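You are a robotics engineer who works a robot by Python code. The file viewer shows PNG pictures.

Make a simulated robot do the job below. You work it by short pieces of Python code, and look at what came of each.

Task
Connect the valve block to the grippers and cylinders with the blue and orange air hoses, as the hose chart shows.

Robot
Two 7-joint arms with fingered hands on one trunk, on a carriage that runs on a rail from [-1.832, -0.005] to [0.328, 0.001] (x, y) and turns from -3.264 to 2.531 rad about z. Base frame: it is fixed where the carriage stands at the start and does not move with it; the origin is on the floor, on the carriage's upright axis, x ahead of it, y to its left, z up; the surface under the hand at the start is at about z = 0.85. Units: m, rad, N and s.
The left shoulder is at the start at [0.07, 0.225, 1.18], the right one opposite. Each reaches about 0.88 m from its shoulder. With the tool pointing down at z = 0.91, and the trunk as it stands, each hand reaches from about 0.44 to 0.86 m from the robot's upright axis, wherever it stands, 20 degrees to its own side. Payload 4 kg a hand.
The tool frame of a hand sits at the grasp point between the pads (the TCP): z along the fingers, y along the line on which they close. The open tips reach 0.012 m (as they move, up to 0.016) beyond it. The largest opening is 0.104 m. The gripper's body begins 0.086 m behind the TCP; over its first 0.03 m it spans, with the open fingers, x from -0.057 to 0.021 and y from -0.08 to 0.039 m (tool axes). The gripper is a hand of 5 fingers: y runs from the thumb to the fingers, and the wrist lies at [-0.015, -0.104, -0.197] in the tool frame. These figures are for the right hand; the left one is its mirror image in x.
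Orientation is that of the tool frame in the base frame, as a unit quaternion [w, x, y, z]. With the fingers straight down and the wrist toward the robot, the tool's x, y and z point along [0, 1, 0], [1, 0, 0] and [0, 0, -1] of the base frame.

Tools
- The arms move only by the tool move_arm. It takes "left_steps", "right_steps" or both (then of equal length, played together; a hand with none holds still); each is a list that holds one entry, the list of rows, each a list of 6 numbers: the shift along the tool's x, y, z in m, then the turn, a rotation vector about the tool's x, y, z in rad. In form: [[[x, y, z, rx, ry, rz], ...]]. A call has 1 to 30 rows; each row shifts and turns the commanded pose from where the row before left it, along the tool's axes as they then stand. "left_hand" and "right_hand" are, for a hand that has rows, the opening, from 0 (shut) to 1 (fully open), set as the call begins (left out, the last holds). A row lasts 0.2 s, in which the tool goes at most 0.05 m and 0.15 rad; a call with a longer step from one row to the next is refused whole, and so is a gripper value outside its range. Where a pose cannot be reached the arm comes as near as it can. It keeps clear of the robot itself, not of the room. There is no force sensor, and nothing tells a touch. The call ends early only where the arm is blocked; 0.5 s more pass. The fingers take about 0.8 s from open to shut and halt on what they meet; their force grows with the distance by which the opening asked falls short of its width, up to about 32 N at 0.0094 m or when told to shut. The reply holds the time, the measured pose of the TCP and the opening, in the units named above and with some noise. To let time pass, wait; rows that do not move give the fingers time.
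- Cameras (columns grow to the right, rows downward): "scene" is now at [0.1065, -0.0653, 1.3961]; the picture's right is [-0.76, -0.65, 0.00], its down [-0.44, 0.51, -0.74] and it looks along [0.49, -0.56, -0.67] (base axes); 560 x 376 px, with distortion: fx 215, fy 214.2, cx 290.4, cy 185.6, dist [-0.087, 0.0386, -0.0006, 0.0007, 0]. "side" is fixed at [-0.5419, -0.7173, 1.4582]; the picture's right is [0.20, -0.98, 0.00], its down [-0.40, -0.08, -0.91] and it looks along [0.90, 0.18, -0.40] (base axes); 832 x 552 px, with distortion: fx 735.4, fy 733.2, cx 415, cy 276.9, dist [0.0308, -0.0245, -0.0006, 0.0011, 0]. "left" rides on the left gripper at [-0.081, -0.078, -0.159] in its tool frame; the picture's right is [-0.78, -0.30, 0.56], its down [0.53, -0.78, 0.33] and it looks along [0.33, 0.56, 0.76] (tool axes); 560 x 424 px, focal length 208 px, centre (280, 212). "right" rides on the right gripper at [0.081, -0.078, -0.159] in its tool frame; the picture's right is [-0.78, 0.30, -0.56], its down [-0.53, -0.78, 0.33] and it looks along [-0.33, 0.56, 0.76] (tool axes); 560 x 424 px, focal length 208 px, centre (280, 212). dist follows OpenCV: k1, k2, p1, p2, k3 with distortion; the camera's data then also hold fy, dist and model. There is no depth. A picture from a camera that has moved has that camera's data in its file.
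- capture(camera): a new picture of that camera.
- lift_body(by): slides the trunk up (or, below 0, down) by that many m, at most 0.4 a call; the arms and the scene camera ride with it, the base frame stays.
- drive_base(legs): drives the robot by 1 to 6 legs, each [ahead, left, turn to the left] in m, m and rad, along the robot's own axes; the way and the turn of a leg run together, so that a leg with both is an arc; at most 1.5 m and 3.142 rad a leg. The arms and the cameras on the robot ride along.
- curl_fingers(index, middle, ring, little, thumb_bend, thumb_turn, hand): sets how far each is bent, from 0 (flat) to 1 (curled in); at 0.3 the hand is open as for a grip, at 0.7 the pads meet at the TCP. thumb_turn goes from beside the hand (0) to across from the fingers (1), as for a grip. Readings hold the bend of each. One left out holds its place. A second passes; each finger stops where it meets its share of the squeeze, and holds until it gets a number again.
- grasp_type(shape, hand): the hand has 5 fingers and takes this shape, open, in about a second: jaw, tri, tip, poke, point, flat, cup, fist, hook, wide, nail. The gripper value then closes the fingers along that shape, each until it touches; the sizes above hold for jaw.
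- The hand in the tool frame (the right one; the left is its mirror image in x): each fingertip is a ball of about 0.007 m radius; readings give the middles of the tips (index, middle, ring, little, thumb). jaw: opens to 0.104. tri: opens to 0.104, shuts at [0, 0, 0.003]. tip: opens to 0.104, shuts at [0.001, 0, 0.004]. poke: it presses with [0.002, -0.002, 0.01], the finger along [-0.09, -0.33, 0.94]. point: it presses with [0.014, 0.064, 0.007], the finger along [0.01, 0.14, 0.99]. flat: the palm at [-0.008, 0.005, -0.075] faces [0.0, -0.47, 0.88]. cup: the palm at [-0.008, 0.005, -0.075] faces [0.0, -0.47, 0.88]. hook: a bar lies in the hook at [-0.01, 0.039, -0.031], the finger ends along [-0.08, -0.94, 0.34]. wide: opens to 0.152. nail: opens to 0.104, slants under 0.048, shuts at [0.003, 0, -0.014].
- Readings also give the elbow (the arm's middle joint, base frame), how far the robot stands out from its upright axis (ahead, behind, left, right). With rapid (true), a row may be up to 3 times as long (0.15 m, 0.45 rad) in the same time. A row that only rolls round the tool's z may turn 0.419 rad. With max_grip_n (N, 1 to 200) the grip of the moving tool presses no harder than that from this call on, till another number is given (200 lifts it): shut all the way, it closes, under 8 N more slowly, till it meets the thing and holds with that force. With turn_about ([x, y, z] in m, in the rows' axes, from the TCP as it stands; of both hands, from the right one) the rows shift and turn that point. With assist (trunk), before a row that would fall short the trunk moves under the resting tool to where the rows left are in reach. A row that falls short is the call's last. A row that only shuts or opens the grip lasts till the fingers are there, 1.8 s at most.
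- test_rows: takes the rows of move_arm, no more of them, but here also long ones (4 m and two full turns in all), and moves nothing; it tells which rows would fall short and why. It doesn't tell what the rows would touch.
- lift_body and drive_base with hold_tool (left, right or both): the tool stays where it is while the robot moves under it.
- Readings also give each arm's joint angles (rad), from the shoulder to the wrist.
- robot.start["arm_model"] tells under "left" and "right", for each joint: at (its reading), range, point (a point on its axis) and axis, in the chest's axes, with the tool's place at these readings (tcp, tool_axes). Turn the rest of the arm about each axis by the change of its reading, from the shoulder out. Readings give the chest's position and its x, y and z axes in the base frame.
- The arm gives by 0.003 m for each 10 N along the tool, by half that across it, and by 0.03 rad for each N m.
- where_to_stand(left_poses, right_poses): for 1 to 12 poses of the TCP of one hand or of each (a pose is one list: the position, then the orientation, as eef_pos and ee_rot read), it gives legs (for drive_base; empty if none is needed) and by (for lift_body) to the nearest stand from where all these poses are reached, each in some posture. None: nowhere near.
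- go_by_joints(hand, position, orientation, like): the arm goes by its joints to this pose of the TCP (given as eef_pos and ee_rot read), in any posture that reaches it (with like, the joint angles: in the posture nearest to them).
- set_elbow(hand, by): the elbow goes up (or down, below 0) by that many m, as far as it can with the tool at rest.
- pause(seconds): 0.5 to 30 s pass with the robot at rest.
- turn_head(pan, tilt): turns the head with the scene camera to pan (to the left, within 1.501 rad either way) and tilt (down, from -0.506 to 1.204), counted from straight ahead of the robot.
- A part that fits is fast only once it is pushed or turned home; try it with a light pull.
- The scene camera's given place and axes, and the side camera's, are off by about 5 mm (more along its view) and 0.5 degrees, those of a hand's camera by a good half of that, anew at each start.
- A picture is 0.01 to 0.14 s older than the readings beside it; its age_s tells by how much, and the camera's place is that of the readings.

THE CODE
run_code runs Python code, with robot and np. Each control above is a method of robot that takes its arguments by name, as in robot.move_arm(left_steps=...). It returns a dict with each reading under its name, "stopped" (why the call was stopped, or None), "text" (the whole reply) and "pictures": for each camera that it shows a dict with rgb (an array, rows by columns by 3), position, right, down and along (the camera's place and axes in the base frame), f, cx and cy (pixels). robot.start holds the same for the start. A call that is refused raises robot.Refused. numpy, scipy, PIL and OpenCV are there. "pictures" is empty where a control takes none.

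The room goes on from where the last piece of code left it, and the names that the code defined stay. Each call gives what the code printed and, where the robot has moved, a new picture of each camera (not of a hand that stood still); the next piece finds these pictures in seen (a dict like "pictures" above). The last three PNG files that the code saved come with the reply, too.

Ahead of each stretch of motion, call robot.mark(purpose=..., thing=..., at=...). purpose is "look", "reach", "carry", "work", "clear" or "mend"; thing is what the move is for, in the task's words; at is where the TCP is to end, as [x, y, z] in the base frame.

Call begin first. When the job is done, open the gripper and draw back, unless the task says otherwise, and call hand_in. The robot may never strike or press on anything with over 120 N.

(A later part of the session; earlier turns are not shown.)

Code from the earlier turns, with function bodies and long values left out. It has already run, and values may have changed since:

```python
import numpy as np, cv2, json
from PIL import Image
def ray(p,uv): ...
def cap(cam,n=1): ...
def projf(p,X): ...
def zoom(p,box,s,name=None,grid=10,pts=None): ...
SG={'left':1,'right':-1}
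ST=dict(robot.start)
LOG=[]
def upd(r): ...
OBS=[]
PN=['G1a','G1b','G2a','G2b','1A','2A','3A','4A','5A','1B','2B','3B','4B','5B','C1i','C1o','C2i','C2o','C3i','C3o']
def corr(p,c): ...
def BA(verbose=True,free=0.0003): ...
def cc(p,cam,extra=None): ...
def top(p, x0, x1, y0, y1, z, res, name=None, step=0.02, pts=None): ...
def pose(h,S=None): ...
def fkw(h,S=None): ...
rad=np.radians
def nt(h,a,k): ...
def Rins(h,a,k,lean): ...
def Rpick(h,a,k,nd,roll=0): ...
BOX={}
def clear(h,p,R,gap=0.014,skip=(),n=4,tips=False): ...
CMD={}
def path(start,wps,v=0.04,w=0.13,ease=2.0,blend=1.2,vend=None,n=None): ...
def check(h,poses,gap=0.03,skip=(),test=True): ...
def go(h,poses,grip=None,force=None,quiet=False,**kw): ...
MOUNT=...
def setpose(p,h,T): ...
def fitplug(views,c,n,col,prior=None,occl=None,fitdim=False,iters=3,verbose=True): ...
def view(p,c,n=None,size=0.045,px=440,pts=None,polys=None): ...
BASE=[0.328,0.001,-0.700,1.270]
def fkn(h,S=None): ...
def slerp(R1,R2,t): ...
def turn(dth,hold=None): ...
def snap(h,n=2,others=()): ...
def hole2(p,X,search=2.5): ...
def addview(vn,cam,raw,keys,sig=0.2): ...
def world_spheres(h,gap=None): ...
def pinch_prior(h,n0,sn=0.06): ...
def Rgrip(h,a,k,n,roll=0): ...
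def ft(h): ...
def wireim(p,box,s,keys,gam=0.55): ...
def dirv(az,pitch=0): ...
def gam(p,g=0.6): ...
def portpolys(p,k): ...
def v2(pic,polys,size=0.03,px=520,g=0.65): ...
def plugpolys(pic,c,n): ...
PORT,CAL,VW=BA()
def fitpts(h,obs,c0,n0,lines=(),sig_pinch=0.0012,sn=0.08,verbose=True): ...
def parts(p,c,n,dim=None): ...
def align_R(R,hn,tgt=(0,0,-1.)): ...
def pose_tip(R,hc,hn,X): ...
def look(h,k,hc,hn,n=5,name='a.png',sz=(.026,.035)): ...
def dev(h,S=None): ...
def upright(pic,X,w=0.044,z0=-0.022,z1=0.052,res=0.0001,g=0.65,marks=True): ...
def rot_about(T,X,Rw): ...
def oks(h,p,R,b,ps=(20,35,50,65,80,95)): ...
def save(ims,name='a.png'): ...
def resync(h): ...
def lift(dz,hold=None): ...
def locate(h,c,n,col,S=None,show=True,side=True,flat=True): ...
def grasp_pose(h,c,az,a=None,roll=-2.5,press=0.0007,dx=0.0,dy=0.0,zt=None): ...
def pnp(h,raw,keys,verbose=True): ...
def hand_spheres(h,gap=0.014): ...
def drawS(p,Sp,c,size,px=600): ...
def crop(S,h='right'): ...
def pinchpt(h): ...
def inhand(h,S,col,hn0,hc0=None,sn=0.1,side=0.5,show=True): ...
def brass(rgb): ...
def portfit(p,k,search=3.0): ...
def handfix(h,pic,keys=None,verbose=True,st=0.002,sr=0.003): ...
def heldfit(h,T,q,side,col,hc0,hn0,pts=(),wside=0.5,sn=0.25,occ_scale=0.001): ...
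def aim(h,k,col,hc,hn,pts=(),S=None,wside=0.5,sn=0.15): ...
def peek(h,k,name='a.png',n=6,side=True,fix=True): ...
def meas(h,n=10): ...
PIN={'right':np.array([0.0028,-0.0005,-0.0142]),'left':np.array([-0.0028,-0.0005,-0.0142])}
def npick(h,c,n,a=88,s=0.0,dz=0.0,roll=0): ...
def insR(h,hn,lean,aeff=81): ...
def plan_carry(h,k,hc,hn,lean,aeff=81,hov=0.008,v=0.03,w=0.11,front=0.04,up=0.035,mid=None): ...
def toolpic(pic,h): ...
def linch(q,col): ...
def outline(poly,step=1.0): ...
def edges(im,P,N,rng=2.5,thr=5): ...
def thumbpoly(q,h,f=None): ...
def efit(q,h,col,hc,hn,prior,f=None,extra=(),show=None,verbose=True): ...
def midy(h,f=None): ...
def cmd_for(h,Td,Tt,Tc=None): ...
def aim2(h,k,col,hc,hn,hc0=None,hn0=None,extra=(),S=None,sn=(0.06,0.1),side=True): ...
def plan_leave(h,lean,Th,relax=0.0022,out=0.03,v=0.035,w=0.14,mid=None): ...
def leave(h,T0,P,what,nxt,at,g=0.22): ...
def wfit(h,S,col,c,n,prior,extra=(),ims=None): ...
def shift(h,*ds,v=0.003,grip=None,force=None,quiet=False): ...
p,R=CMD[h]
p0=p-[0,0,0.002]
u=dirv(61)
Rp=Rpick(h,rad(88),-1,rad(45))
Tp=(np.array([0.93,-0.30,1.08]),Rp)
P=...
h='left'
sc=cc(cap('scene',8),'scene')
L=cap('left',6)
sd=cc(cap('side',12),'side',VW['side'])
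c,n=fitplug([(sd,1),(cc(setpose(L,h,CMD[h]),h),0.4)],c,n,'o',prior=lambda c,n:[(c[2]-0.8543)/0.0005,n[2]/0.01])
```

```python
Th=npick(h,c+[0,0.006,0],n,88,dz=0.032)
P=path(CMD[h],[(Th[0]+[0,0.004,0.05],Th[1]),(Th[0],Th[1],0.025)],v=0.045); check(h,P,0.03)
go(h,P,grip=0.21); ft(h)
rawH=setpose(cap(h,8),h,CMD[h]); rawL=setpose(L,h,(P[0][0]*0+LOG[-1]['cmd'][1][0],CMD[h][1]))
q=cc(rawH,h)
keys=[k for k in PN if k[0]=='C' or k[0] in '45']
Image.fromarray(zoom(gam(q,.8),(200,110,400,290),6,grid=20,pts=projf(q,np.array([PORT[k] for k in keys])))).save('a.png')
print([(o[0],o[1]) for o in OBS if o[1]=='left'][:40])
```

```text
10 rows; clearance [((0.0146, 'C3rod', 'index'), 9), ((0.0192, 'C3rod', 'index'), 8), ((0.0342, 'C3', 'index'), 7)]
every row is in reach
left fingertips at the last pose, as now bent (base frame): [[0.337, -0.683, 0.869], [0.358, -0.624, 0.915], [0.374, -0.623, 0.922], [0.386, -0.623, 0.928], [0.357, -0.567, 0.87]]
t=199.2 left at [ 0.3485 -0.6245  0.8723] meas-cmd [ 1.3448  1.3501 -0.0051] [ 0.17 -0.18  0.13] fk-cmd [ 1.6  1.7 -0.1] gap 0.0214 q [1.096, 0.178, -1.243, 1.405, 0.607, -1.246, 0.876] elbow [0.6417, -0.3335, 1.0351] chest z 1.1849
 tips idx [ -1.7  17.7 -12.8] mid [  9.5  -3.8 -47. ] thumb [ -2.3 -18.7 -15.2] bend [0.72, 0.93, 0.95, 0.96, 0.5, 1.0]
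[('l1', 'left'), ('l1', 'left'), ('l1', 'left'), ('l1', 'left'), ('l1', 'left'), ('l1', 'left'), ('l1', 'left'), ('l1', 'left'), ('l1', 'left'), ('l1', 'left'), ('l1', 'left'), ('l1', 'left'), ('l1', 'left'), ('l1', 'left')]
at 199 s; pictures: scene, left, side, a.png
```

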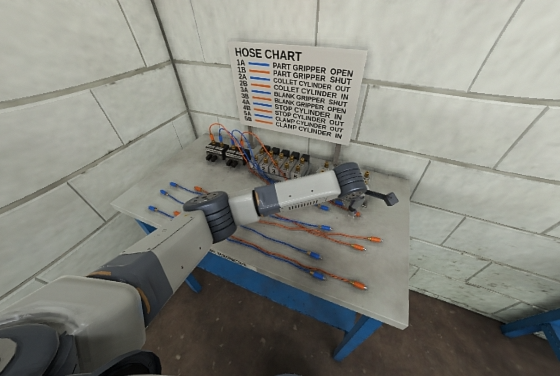

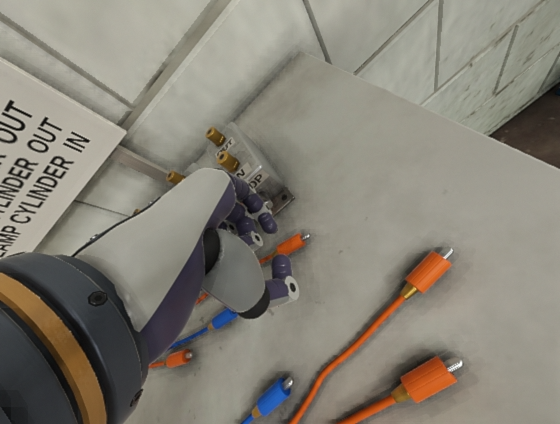

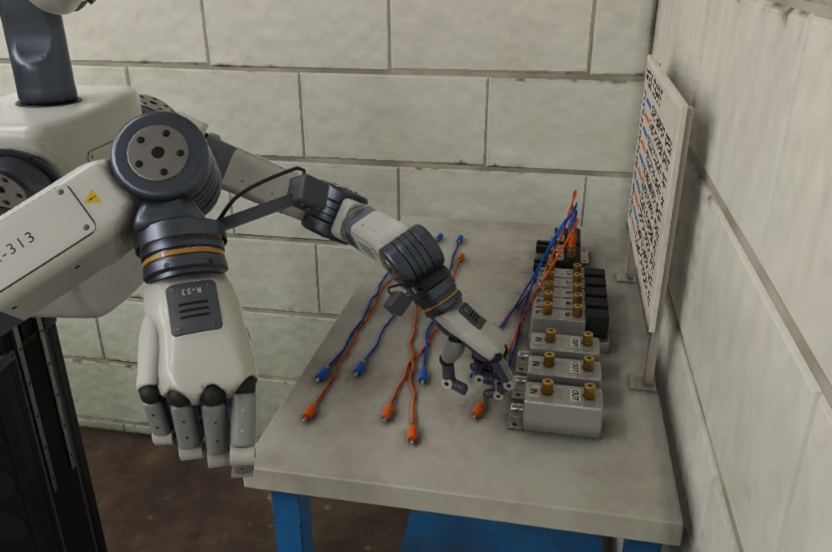

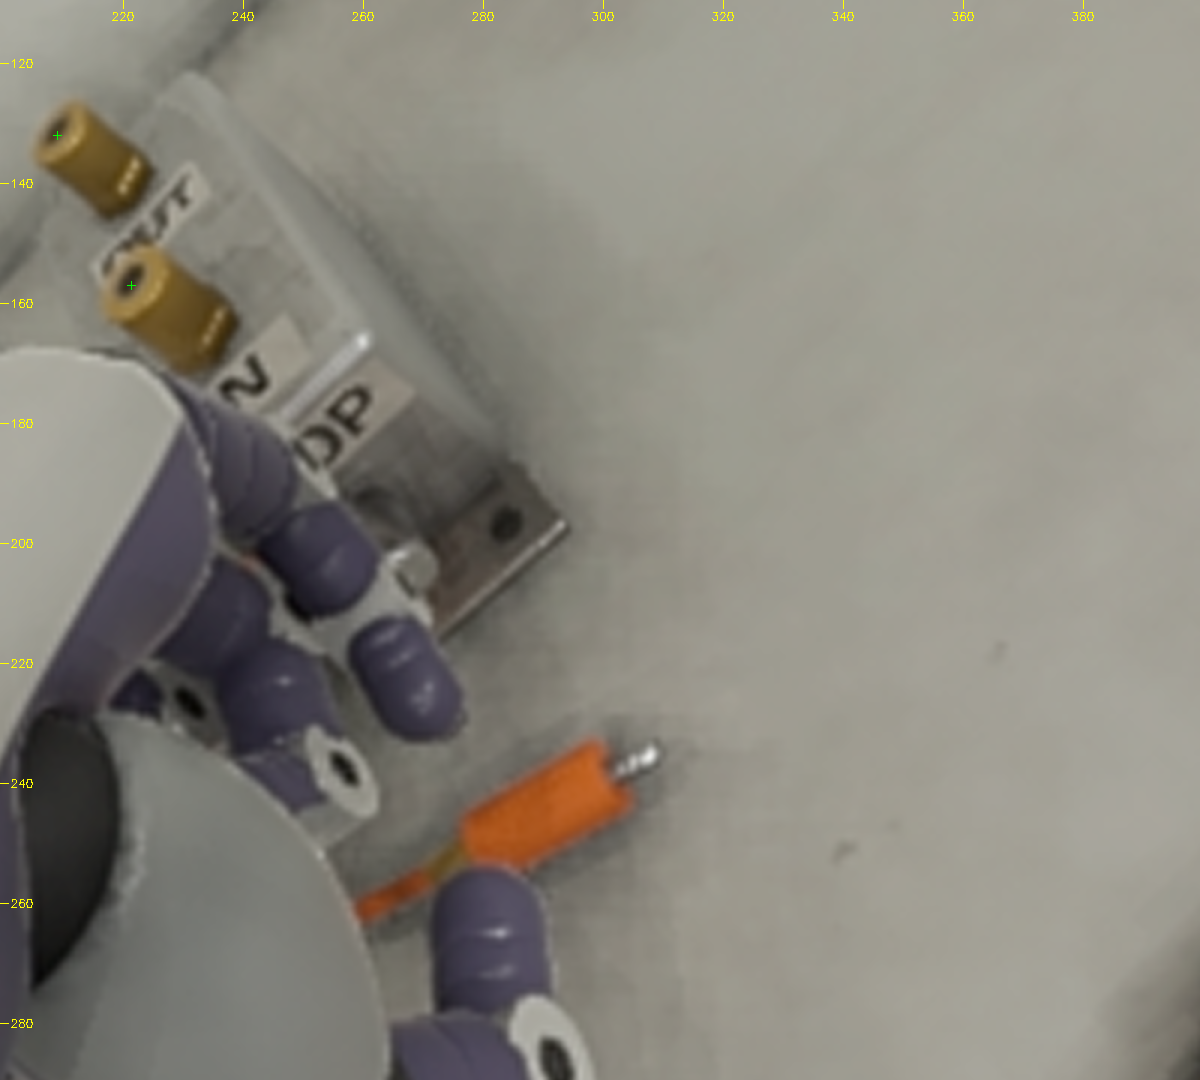

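```python
OBS0=list(OBS); PORT0=dict(PORT); CAL0=dict(CAL); VW0=dict(VW)
pm=(pose(h)[0]+fkw(h)[0])/2
rawH=setpose(rawH,h,(CMD[h][0]*0.3+pm*0.7,CMD[h][1]))
addview('l2','left',rawH,['C3o','C3i']); addview('l3','left',L,['C3o','C3i','C2o','C2i','C1o','C1i'])
P2,C2_,W2=BA(verbose=False); print(C2_['left'],CAL['left'],W2['l2'],W2['l3']); print(max(np.abs(P2[k]-PORT[k]).max() for k in PN))
q=toolpic(rawH,h); f=np.array(ST[h+'_fingertips'])
sd=cc(cap('side',12),'side',VW['side'])
ims=[]
for cal in (CAL['left'],C2_['left']):
    q=corr(setpose(rawH,h,(np.zeros(3),np.eye(3))),cal); z=zoom(gam(q,.7),(245,210,315,280),8).copy()
    for t,r_ in((f[0],.007),(f[4],.008)):
        uv=projf(q,t)[0]; rr=r_*q['f']/((t-q['position'])@q['along']); cv2.circle(z,tuple(np.round((uv-[245,210]+.5)*8).astype(int).tolist()),int(rr*8),(0,255,0),1)
    ims.append(z)
p,R=CMD[h]; ims.append(view(gam(sd,.8),p+R@f[0],None,0.06,560,pts=np.array([p+R@f[0],p+R@f[4],c])))
save(ims)
```

```text
l2 [('C3o', [-0.5, 0.2], 0.4), ('C3i', [-0.6, 0.6], 0.58)]
l3 [('C3o', [-0.0, 0.5], 0.35), ('C3i', [0.2, 0.8], 0.44), ('C2o', [0.1, 0.3], 0.27), ('C2i', [-0.0, 0.6], 0.35), ('C1o', [0.0, 0.2], 0.21), ('C1i', [-0.0, 0.4], 0.27)]
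[ 0.0011  0.0013  0.0044 -0.0046  0.0057 -0.0006] [ 0.0008  0.0017  0.004  -0.0049  0.0062 -0.    ] [ 0.0002 -0.      0.0001 -0.0001  0.0002 -0.    ] [-0.0001 -0.0003  0.      0.0001 -0.0002 -0.0006]
0.0003076896958069675
at 199 s; pictures: a.png
```

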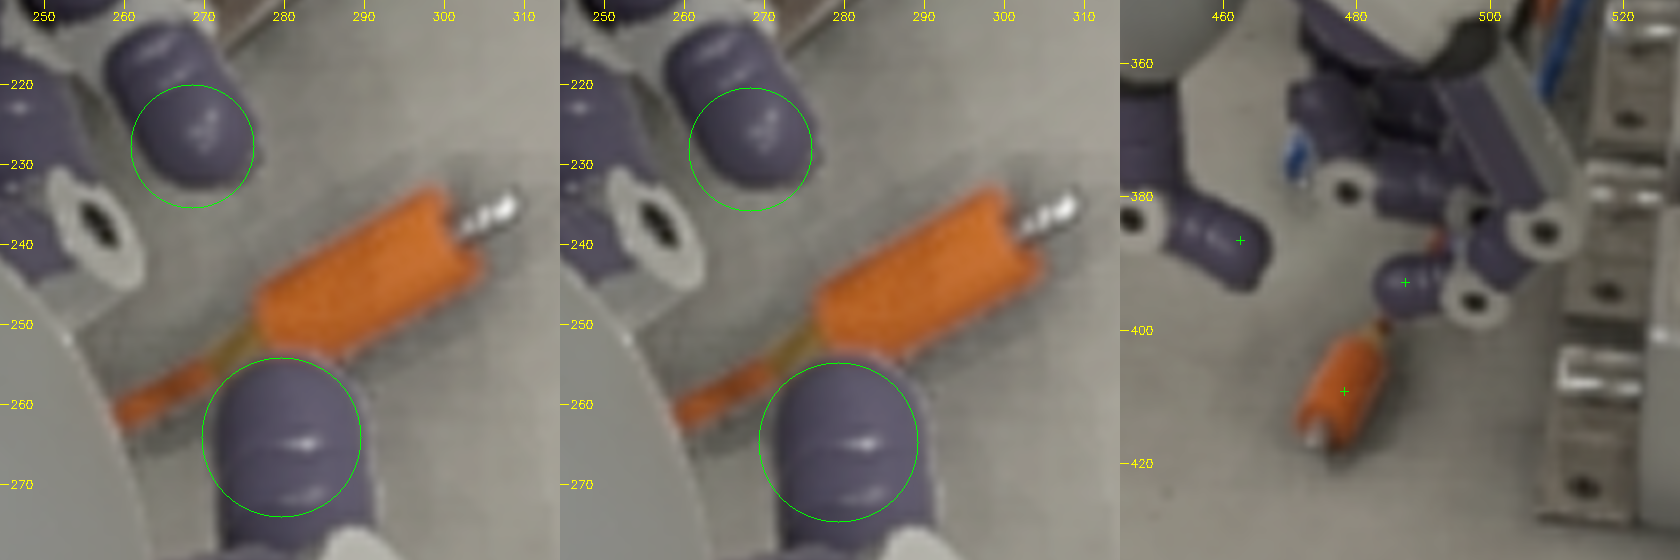

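```python
CAL['left']=(C2_['left']+CAL['left'])/2
S=snap(h,6); ims=[]
flatpri=lambda c,n:[(c[2]-0.8543)/0.0005,n[2]/0.01]
c1,n1=wfit(h,S,'o',c,n,flatpri,ims=ims)
lat=np.cross(n1,[0,0,1.]); lat*=np.sign(lat[1]); print(lat)
A=npick(h,c1+lat*0.0038,n1,88,s=-0.001,dz=0.016); B=npick(h,c1+lat*0.0038,n1,88,s=-0.001,dz=0.0075); G=npick(h,c1+lat*0.0095,n1,88,s=-0.001,dz=0.0024)
P=path(CMD[h],[A,(B[0],B[1],0.007),(G[0],G[1],0.004)],v=0.012,ease=1); check(h,P,0.0214,test=False)
go(h,P); ft(h)
S0=snap(h,4); save(ims+[crop(S0,h),view(gam(S0['side'],.8),c1,None,0.06,520)])
```

```text
plug [ 0.3427 -0.6326  0.8543] az 169.2 pitch 0.1
[ 0.1876  0.9822 -0.    ]
6 rows; clearance [((0.0014, 'table', 'thumb'), 5), ((0.0017, 'C3rod', 'index'), 3), ((0.0026, 'table', 'thumb'), 4)]
t=200.7 left at [ 0.3479 -0.6238  0.8431] meas-cmd [0.2884 0.5748 0.7265] [-0.2  -0.14  0.15] fk-cmd [2.1 1.  0.9] gap 0.0218 q [1.052, 0.18, -1.258, 1.375, 0.578, -1.18, 0.857] elbow [0.6408, -0.3271, 1.0208] chest z 1.1849
 tips idx [ -3.4  18.9 -14.3] mid [  9.5  -3.8 -47. ] thumb [ -2.3 -18.7 -15.2] bend [0.72, 0.93, 0.95, 0.96, 0.5, 1.0]
at 201 s; pictures: scene, left, side, a.png
```

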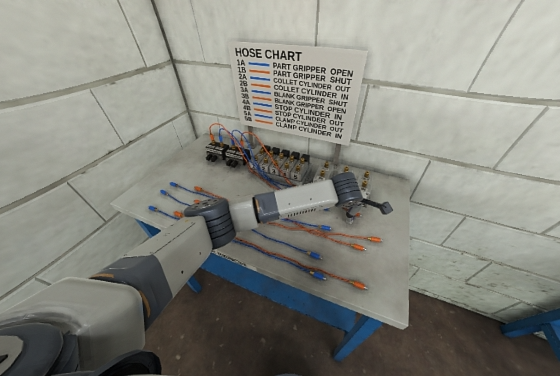

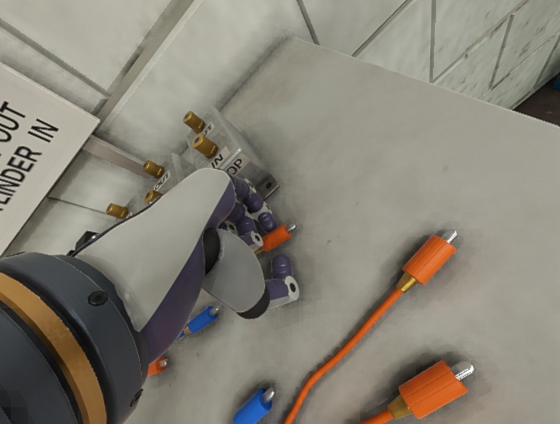

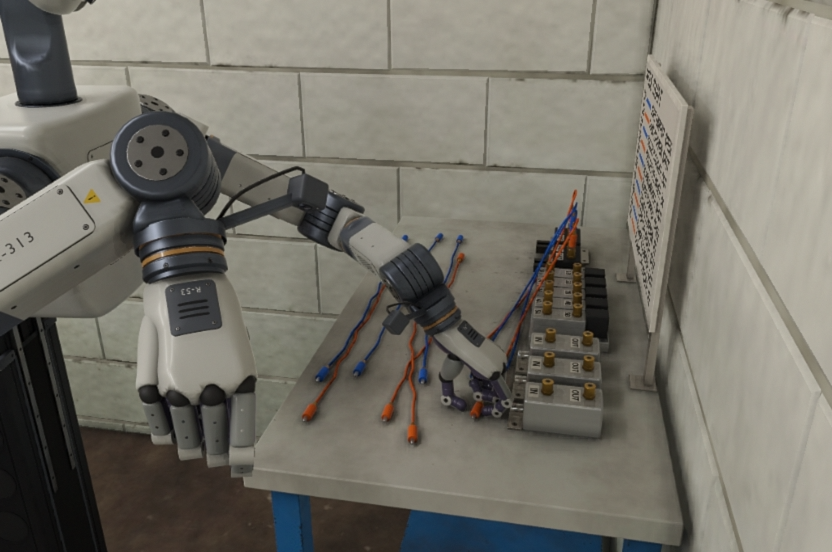

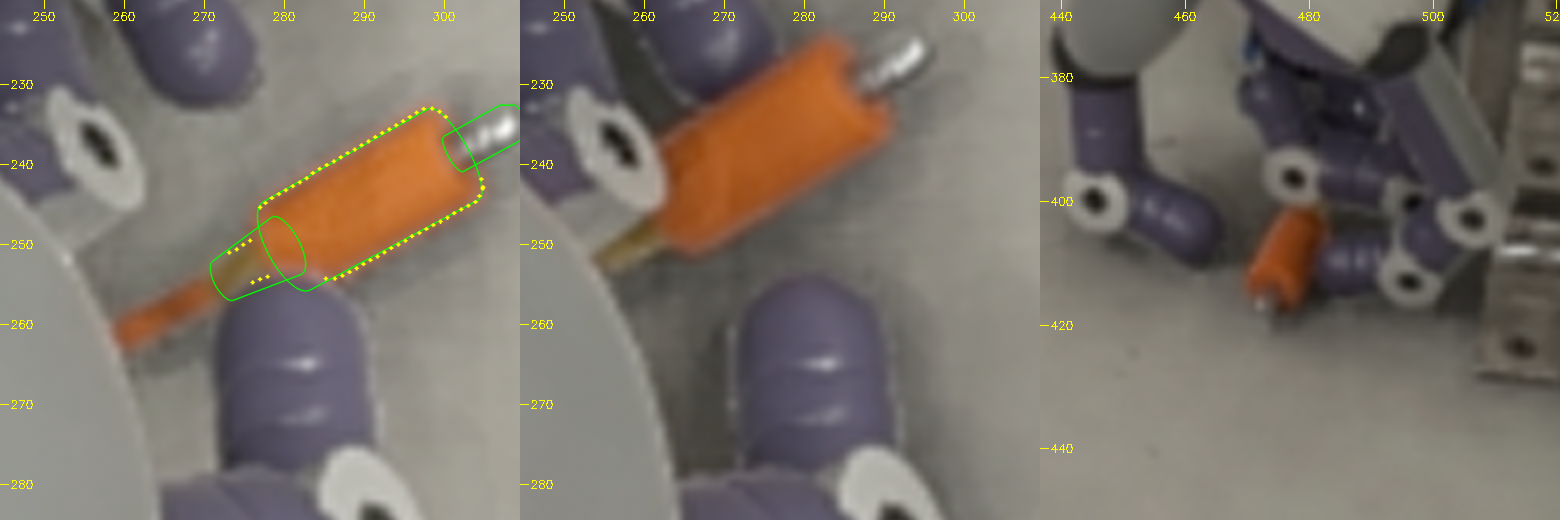

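```python
def pinch_lift(h,col,thing,at,dz=-0.0007,force=7,up=(0.005,0.013,0.022),side=(0,0,0),a0=88,z0=-0.0118):
    p,R=CMD[h]; T=(p+[0,0,dz],R)
    go(h,[T]*4,grip=0,force=force); ft(h)
    S0=snap(h,4); f0=np.array(ST[h+'_fingertips']); ims=[]
    hc0,hn0=efit(toolpic(S0[h],h),h,col,PIN[h]+[-0.001*SG[h],0,0.002],nt(h,rad(a0),-1),lambda c,n:[(c[2]-z0)/0.001,(n[2]-np.cos(rad(a0)))/0.02,(c[1]-midy(h,f0))/0.001],f=f0,show=ims)
    if not 0.004<ST[h+'_finger_gap']<0.0115: save(ims); print('odd gap'); return hc0,hn0,hc0,hn0
    robot.mark(purpose='carry',thing=thing,at=[float(x) for x in np.round(at,3)])
    go(h,[(T[0]+[0,0,z]+np.array(side)*z/up[-1],R) for z in up]); ft(h)
    S=snap(h,4)
    hc,hn=efit(toolpic(S[h],h),h,col,hc0,hn0,lambda c,n:[(c[1]-hc0[1])/0.0005,(n[1]-hn0[1])/0.04,(c[2]-hc0[2])/0.0015,(n[2]-hn0[2])/0.05],show=ims)
    save(ims+[view(gam(S['side'],.8),CMD[h][0]+CMD[h][1]@hc,CMD[h][1]@hn,0.05,520)]); return hc0,hn0,hc,hn
hc0,hn0,HC,HN=pinch_lift(h,'o','orange hose from PART GRIPPER SHUT to valve port 1B',PORT['1B']+[0.006,-0.012,0.03],side=(0,0.004,0))
```

```text
t=202.2 left at [ 0.3479 -0.6245  0.842 ] meas-cmd [ 0.2884 -0.1252  0.3265] [-0.08 -0.15  0.26] fk-cmd [1.3 1.2 1.4] gap 0.0096 q [1.052, 0.178, -1.258, 1.374, 0.579, -1.182, 0.857] elbow [0.6403, -0.3261, 1.0224] chest z 1.185
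 tips idx [ -3.8   9.9 -15.9] mid [  8.9  -3.6 -54.2] thumb [ -3.2 -13.1 -16.1] bend [0.75, 0.98, 1.0, 1.0, 0.5, 1.0]
 in hand mm [ -5.2   0.2 -12.5] n [-0.999 -0.034  0.036] a 87.9 tip [-27.7  -0.5 -11.7] fat [ 0.06 -0.14] pts 49 7 rms 0.15
t=203.9 left at [ 0.3468 -0.6193  0.864 ] meas-cmd [-0.8116  1.0748  0.3265] [ 0.03 -0.16  0.26] fk-cmd [ 0.1  1.8 -0.1] gap 0.0083 q [1.073, 0.185, -1.241, 1.419, 0.597, -1.234, 0.86] elbow [0.6422, -0.3313, 1.0272] chest z 1.1849
 tips idx [ -3.3   9.9 -14.3] mid [  9.3  -2.6 -59.2] thumb [ -3.2 -13.1 -16.1] bend [0.75, 1.0, 1.0, 1.0, 0.5, 1.0]
 in hand mm [ -5.4   0.2 -12.1] n [-0.999 -0.046  0.018] a 89.0 tip [-27.8  -0.8 -11.7] fat [-0.   -0.18] pts 48 7 rms 0.09
at 204 s; pictures: scene, left, side, a.png
```

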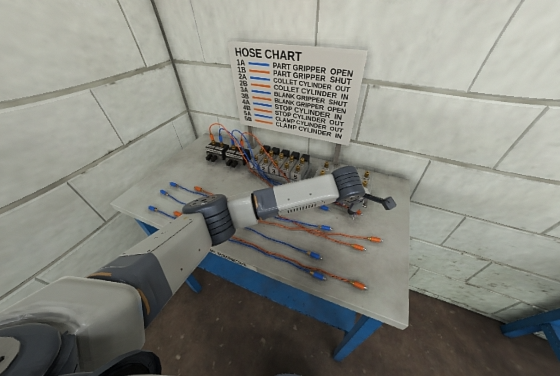

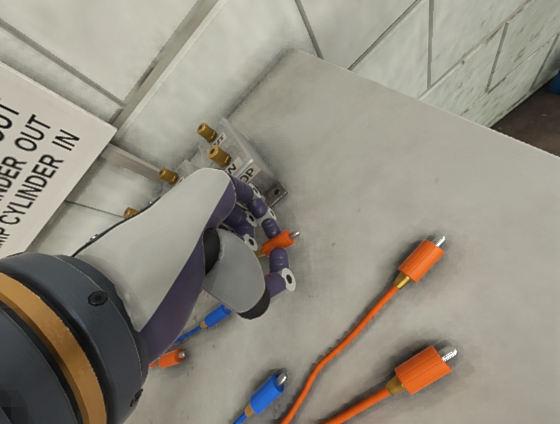

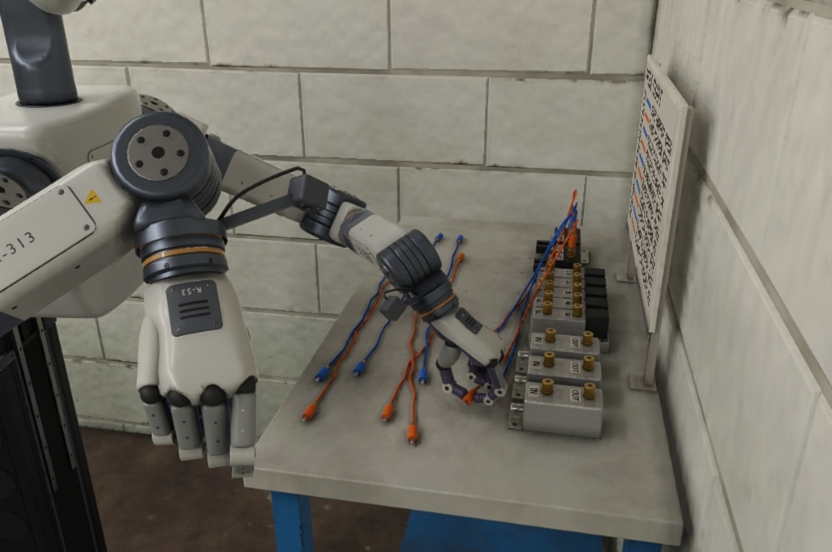

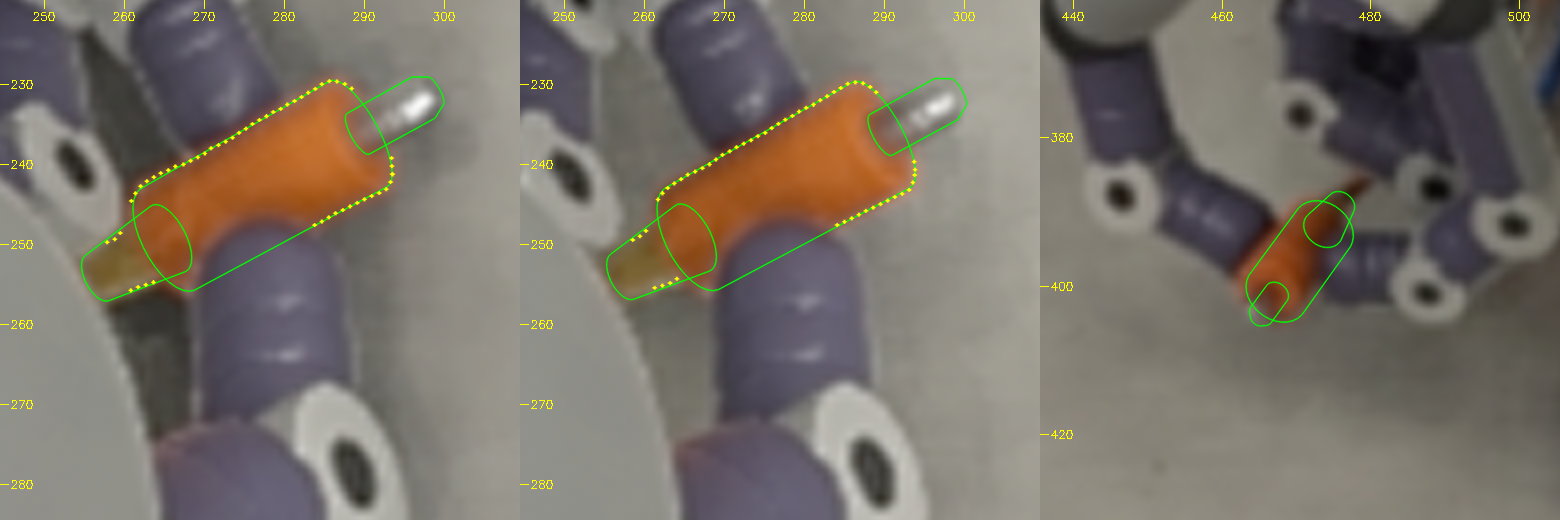

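```python
def Rlp(h,lean,a):   # tool pitched by a (0: fingers straight down ... 81: plug upright), nipple side toward azimuth lean
    return Rins(h,rad(a),-1,rad(lean))
print(Rlp(h,170,0).round(2)); 
for lean in(110,122,135,150):
    R1=insR(h,HN,lean,82); T=pose_tip(R1,HC,HN,PORT['1B']-[0,0,0.006]); print(lean,(R1@HN).round(3),clear(h,*T,0.022,skip=('1B',)),len(oks(h,*T,BASE)),(T[0]+T[1]@MOUNT[h][0]).round(3))
R1=insR(h,HN,128,82); T1=pose_tip(R1,HC,HN,PORT['1B']+[0,0,0.008]); p,R=CMD[h]
W=[(np.array([0.39,-0.585,0.94]),Rlp(h,178,5)),(np.array([0.56,-0.50,1.0]),Rlp(h,190,20)),(np.array([0.76,-0.52,1.03]),Rlp(h,175,50)),(np.array([0.775,-0.66,1.02]),Rlp(h,145,74)),(T1[0]+[-0.004,0.02,0.035],R1,0.025),(T1[0],R1,0.012)]
P=path(CMD[h],W,v=0.04,w=0.11); check(h,P,0.009)
```

```text
[[ 0.98 -0.17  0.  ]
 [-0.17 -0.98  0.  ]
 [-0.   -0.   -1.  ]]
110 [-0.042  0.114 -0.993] [(0.0067, 'table', 'cam'), (0.0096, '2A', 'index'), (0.0106, '2B', 'index'), (0.019, '1A', 'thumb')] 10 [ 0.775 -0.594  0.878]
122 [-0.064  0.103 -0.993] [(0.0067, 'table', 'cam'), (0.0098, '2A', 'index'), (0.0105, '2B', 'index'), (0.0156, '1A', 'thumb')] 12 [ 0.739 -0.594  0.878]
135 [-0.086  0.086 -0.993] [(0.0067, 'table', 'cam'), (0.0102, '2B', 'index'), (0.0121, '2A', 'palm'), (0.0136, '1A', 'thumb')] 8 [ 0.701 -0.603  0.878]
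150 [-0.105  0.061 -0.993] [(0.0067, 'table', 'cam'), (0.0107, '2B', 'index'), (0.012, '3A', 'palm'), (0.0128, '1A', 'thumb')] 8 [ 0.661 -0.623  0.878]
29 rows; clearance [((0.0207, 'table', 'cam'), 28), ((0.0232, 'table', 'cam'), 27), ((0.0295, 'C3rod', 'index'), 0)]
every row is in reach
left fingertips at the last pose, as now bent (base frame): [[0.75, -0.771, 0.952], [0.734, -0.729, 0.971], [0.733, -0.725, 0.987], [0.733, -0.721, 1.0], [0.767, -0.755, 0.953]]
at 204 s; pictures: scene, side
```

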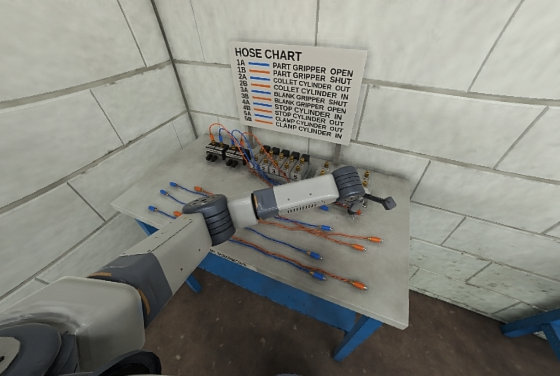

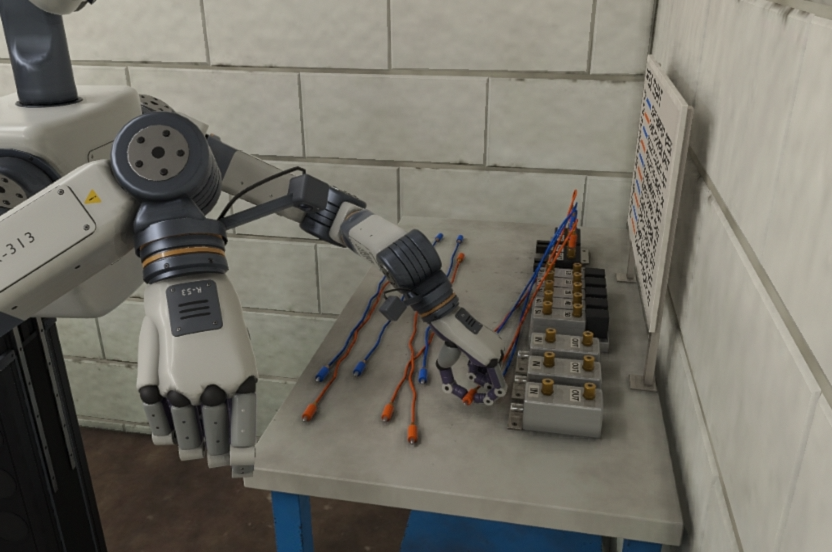

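```python
P1=path(CMD[h],W[:3],v=0.04,w=0.11); go(h,P1,grip=0,force=8); ft(h)
def over(name='a.png',box=(400,150,660,420),n=8):
    sd=cc(cap('side',n),'side',VW['side']); sc=cc(cap('scene',n),'scene'); uv=projf(sc,np.array([0.72,-0.65,0.9]))[0].round().astype(int)
    save([zoom(gam(sd,.8),box,3,grid=50),zoom(gam(sc,.85),(uv[0]-85,uv[1]-75,uv[0]+95,uv[1]+87),5,grid=50)],name); return sd,sc
sd,sc=over()
```

```text
t=207.5 left at [ 0.7596 -0.5194  1.0308] meas-cmd [-0.4  0.6  0.8] [-0.1  -0.36  0.03] fk-cmd [-1.3 -0.9  0.5] gap 0.0081 q [1.456, 1.038, -1.489, 2.073, 0.476, -1.613, 0.473] elbow [0.8646, -0.1902, 1.1632] chest z 1.1852
 tips idx [ -3.    9.9 -13.7] mid [  9.3  -2.6 -59.2] thumb [ -2.7 -13.4 -14.8] bend [0.75, 1.0, 1.0, 1.0, 0.5, 1.0]
at 208 s; pictures: scene, left, side, a.png
```

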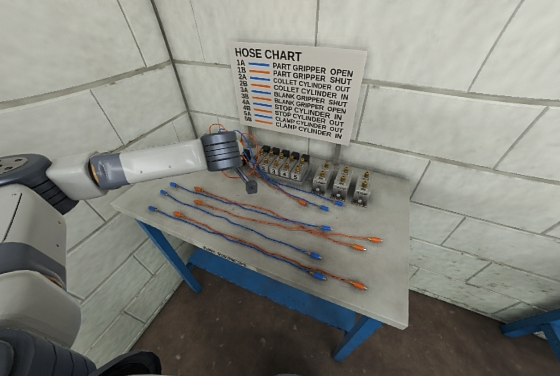

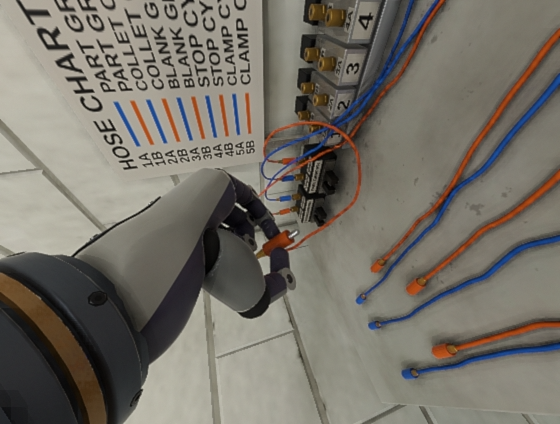

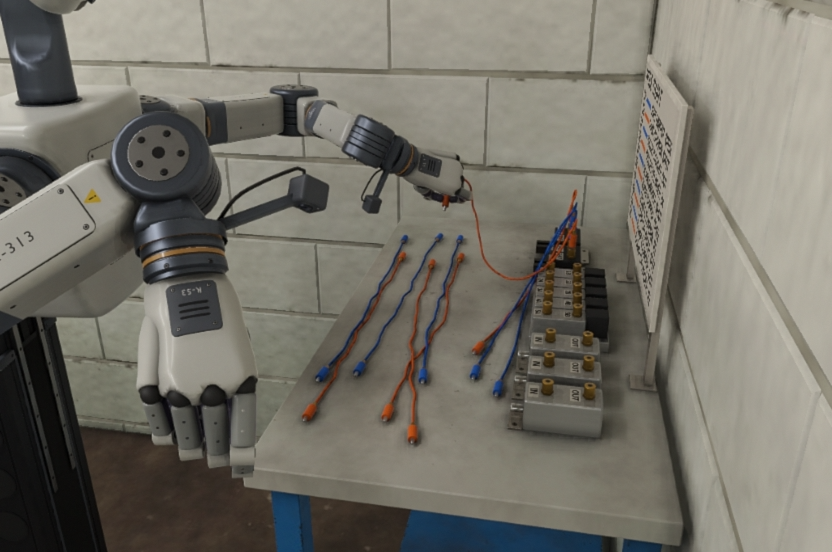

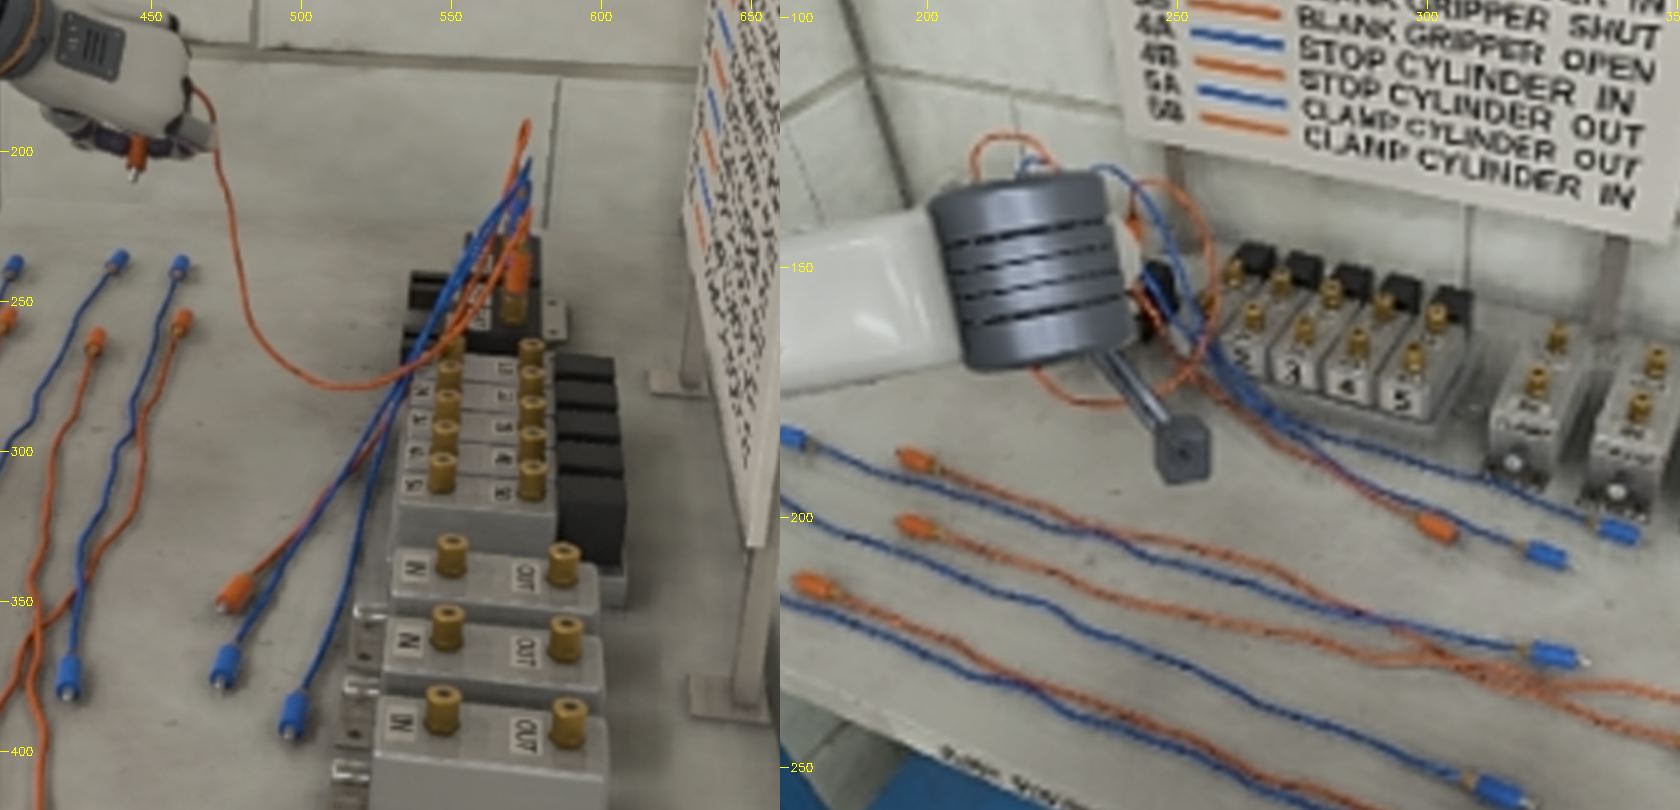

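```python
S=snap(h,6); q=S[h]
def dense(P,n=20):
    P=np.array(P,float); t=np.r_[0,np.cumsum(np.linalg.norm(np.diff(P,axis=0),axis=1))]
    from scipy.interpolate import CubicSpline
    return CubicSpline(t,P)(np.linspace(0,t[-1],len(P)*n))
def curve3(pa,A,pb,B):
    Bd=dense(B); rb=[ray(pb,u) for u in Bd]; out=[]; j0=0
    for u in A:
        o,d=ray(pa,u); best=[]
        for j,(o2,d2) in enumerate(rb):
            nn=np.cross(d,d2); e=abs((o2-o)@nn)/np.linalg.norm(nn); t=np.cross(o2-o,d2)@nn/(nn@nn); best.append((e,j,o+d*t))
        loc=[b for i,b in enumerate(best) if 0<i<len(best)-1 and b[0]<=best[i-1][0] and b[0]<=best[i+1][0] and b[0]<0.006]
        print(u,[(round(b[0]*1e3,1),b[1],b[2].round(3).tolist()) for b in loc])
curve3(sd,[(569,236),(560,251),(548,264),(533,274),(515,279),(497,272),(484,255),(477,230),(472,195)],q,[(272,163),(264,152),(269,134),(290,125),(320,123),(345,136),(359,165),(356,200),(330,225),(297,245)])
Image.fromarray(zoom(gam(q,.8),(240,90,400,270),5,grid=20)).save('a.png')
```

```text
(569, 236) [(np.float64(0.9), 30, [0.768, -0.746, 0.97]), (np.float64(0.9), 185, [1.141, -0.754, 0.831])]
(560, 251) [(np.float64(0.3), 44, [0.755, -0.731, 0.944]), (np.float64(1.9), 175, [1.089, -0.735, 0.811])]
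(548, 264) [(np.float64(0.4), 59, [0.744, -0.712, 0.921]), (np.float64(1.3), 165, [1.028, -0.71, 0.802])]
(533, 274) [(np.float64(0.3), 75, [0.739, -0.686, 0.9]), (np.float64(0.3), 154, [0.956, -0.68, 0.806])]
(515, 279) [(np.float64(0.1), 96, [0.751, -0.652, 0.882]), (np.float64(0.1), 138, [0.864, -0.646, 0.831])]
(497, 272) [(np.float64(0.0), 106, [0.746, -0.618, 0.896]), (np.float64(0.0), 130, [0.802, -0.613, 0.871])]
(484, 255) [(np.float64(0.0), 81, [0.695, -0.597, 0.95]), (np.float64(0.6), 150, [0.814, -0.585, 0.901])]
(477, 230) [(np.float64(0.1), 45, [0.678, -0.584, 1.004]), (np.float64(0.4), 175, [0.822, -0.569, 0.95])]
(472, 195) []
at 208 s; pictures: a.png
```

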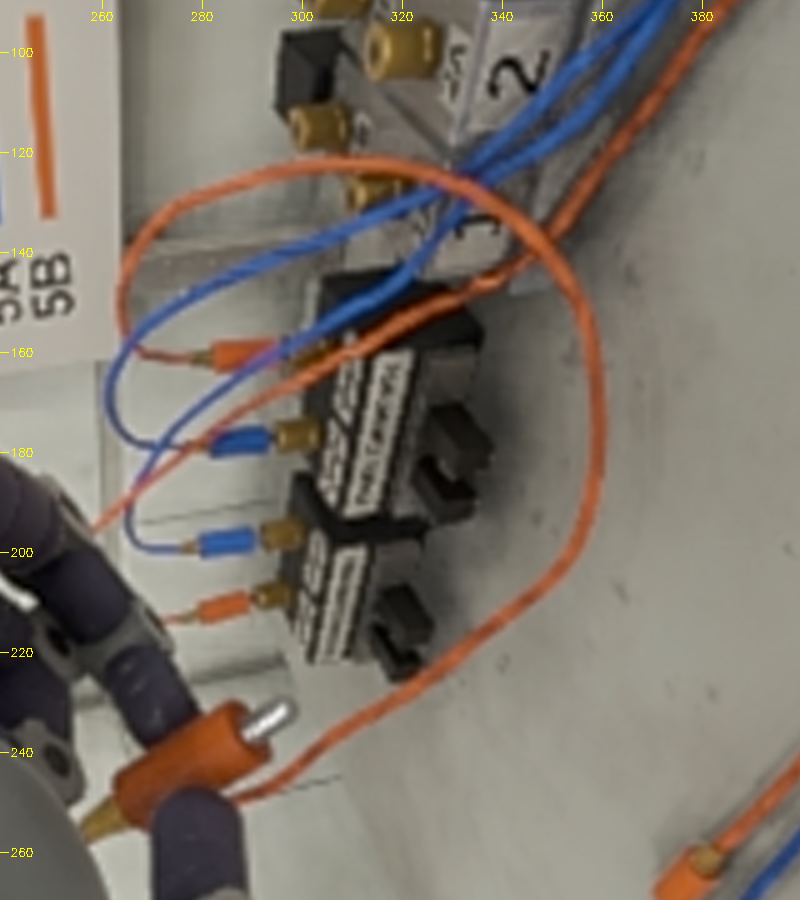

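```python
W2=[(np.array([0.88,-0.50,1.07]),Rlp(h,165,58)),(np.array([0.99,-0.53,1.09]),Rlp(h,150,64))]
P=path(CMD[h],W2,v=0.04,w=0.11); check(h,P,0.009)
go(h,P); sd,sc=over()
```

```text
9 rows; clearance [((0.1847, 'table', 'index'), 0), ((0.189, 'wallX', 'thumb'), 8), ((0.192, 'table', 'index'), 1)]
every row is in reach
left fingertips at the last pose, as now bent (base frame): [[0.972, -0.531, 1.094], [0.948, -0.503, 1.125], [0.95, -0.503, 1.142], [0.952, -0.501, 1.155], [0.983, -0.511, 1.095]]
t=209.8 left at [ 0.9893 -0.5293  1.0913] meas-cmd [-0.7  0.7  1.3] [-0.18 -0.24  0.  ] fk-cmd [-0.7 -0.6  1.5] gap 0.008 q [1.438, 1.515, -1.415, 1.731, 0.745, -0.571, -0.393] elbow [0.9019, -0.0337, 1.1842] chest z 1.1852
at 210 s; pictures: scene, left, side, a.png
```

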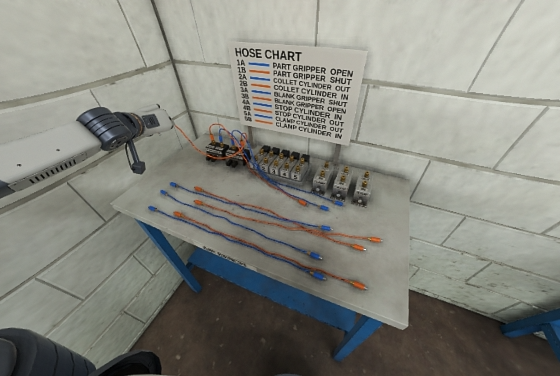

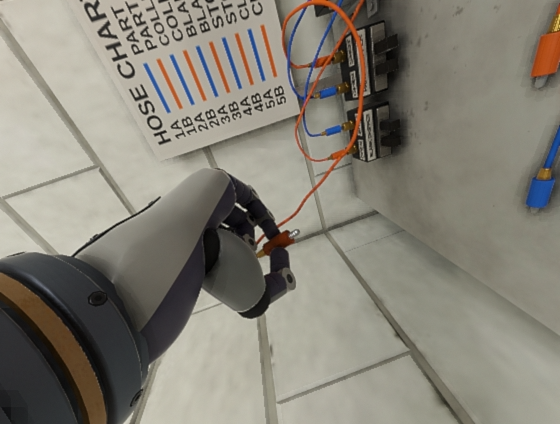

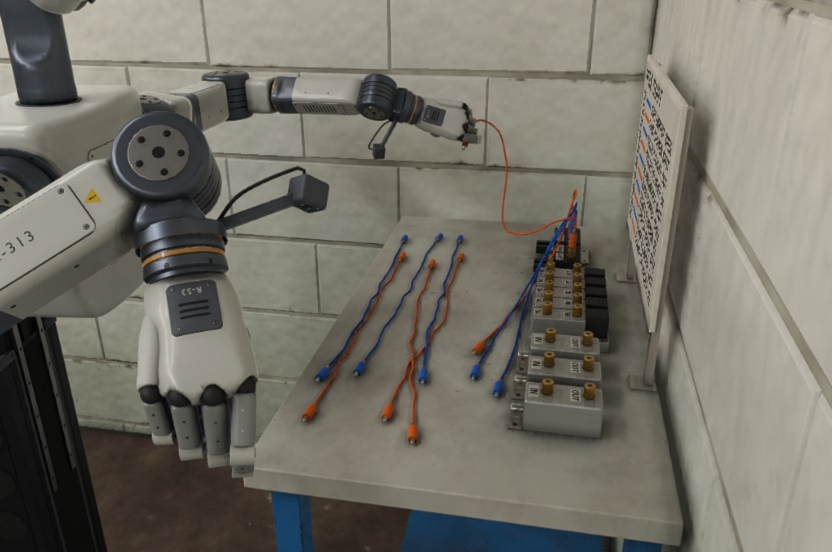

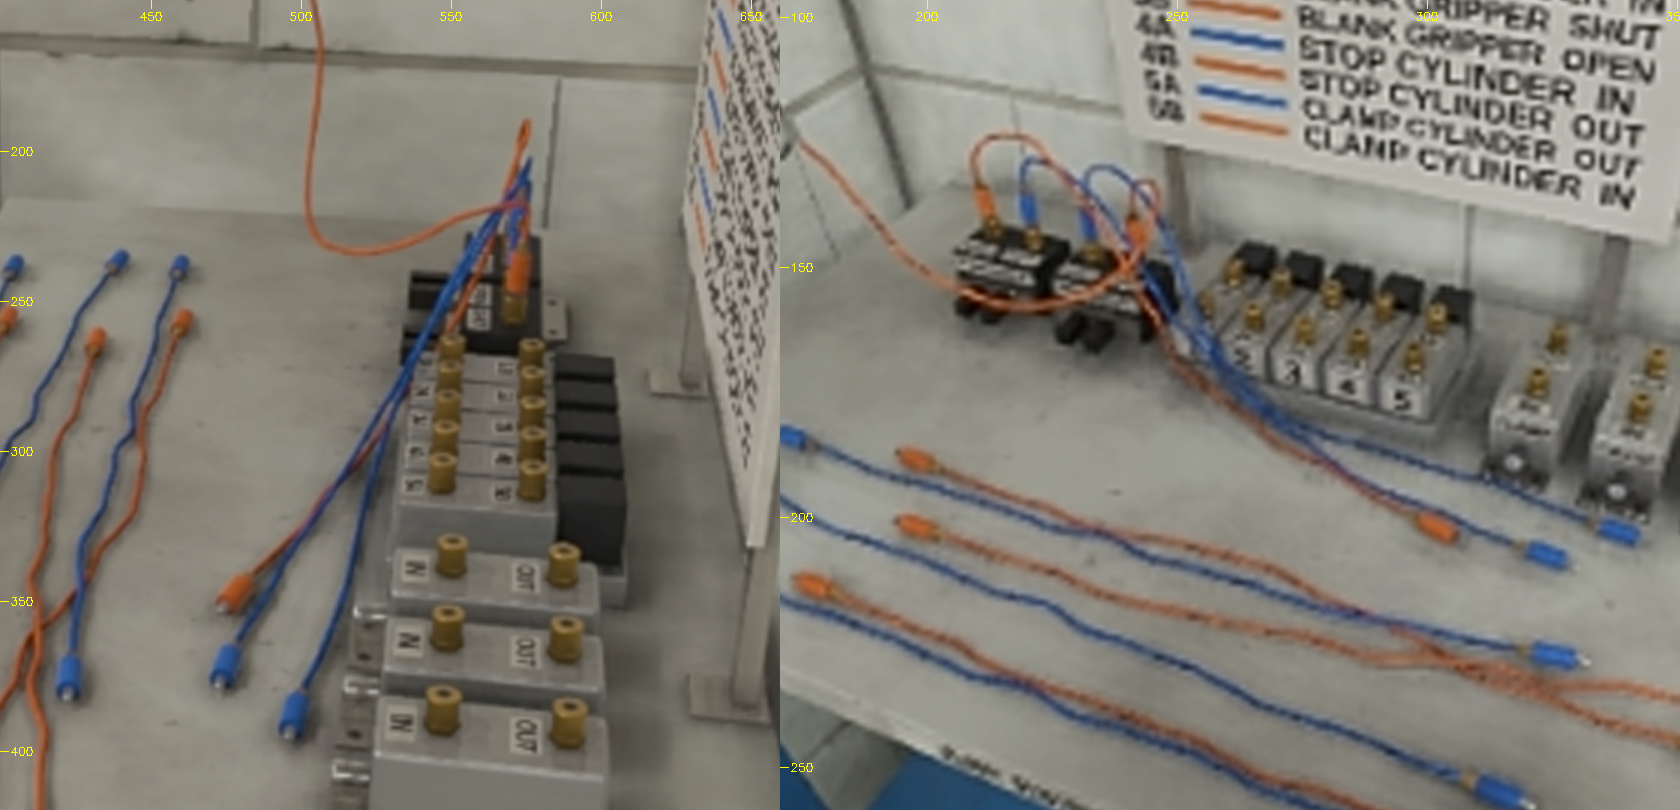

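```python
W3=[(np.array([0.91,-0.60,1.045]),Rlp(h,140,72)),(np.array([0.76,-0.68,1.025]),Rlp(h,130,80)),(T1[0]+[-0.016,0.022,0.032],R1,0.025),(T1[0]+[-0.004,0.004,0.008],R1,0.015),(T1[0],R1,0.008)]
P=path(CMD[h],W3,v=0.04,w=0.11); check(h,P,0.009)
go(h,P); ft(h)
hc2,hn2,S=aim2(h,'1B','o',HC,HN,sn=(0.06,0.12))
sd,sc=over('b.png')
```

```text
16 rows; clearance [((0.0207, 'table', 'cam'), 15), ((0.0223, 'table', 'cam'), 14), ((0.0278, 'table', 'cam'), 13)]
every row is in reach
left fingertips at the last pose, as now bent (base frame): [[0.75, -0.771, 0.952], [0.734, -0.729, 0.971], [0.733, -0.725, 0.987], [0.733, -0.72, 1.0], [0.768, -0.756, 0.952]]
t=213.5 left at [ 0.7663 -0.7754  0.9534] meas-cmd [-1.3535  0.8336  0.2399] [ 0.05 -0.11 -0.09] fk-cmd [-2.4  0.4  0.5] gap 0.008 q [1.012, 0.684, -1.157, 1.126, -0.616, -0.267, 0.365] elbow [0.7891, -0.2499, 1.0477] chest z 1.1848
 tips idx [ -3.9  10.2 -14.3] mid [  9.3  -2.6 -59.2] thumb [ -2.7 -13.4 -14.8] bend [0.75, 1.0, 1.0, 1.0, 0.5, 1.0]
 handfix [-0.6  1.9 -0.2]
 in hand mm [ -1.8   0.1 -11.9] n [-0.999 -0.009 -0.04 ] a 92.3 tip [-24.3  -0.1 -12.8] fat [-0.15 -0.89] pts 39 7 rms 0.53
 tip-port mm [-1.5  2.  11.4] tilt 10.5 toward az 140.0
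at 214 s; pictures: scene, left, side, a.png, b.png
```

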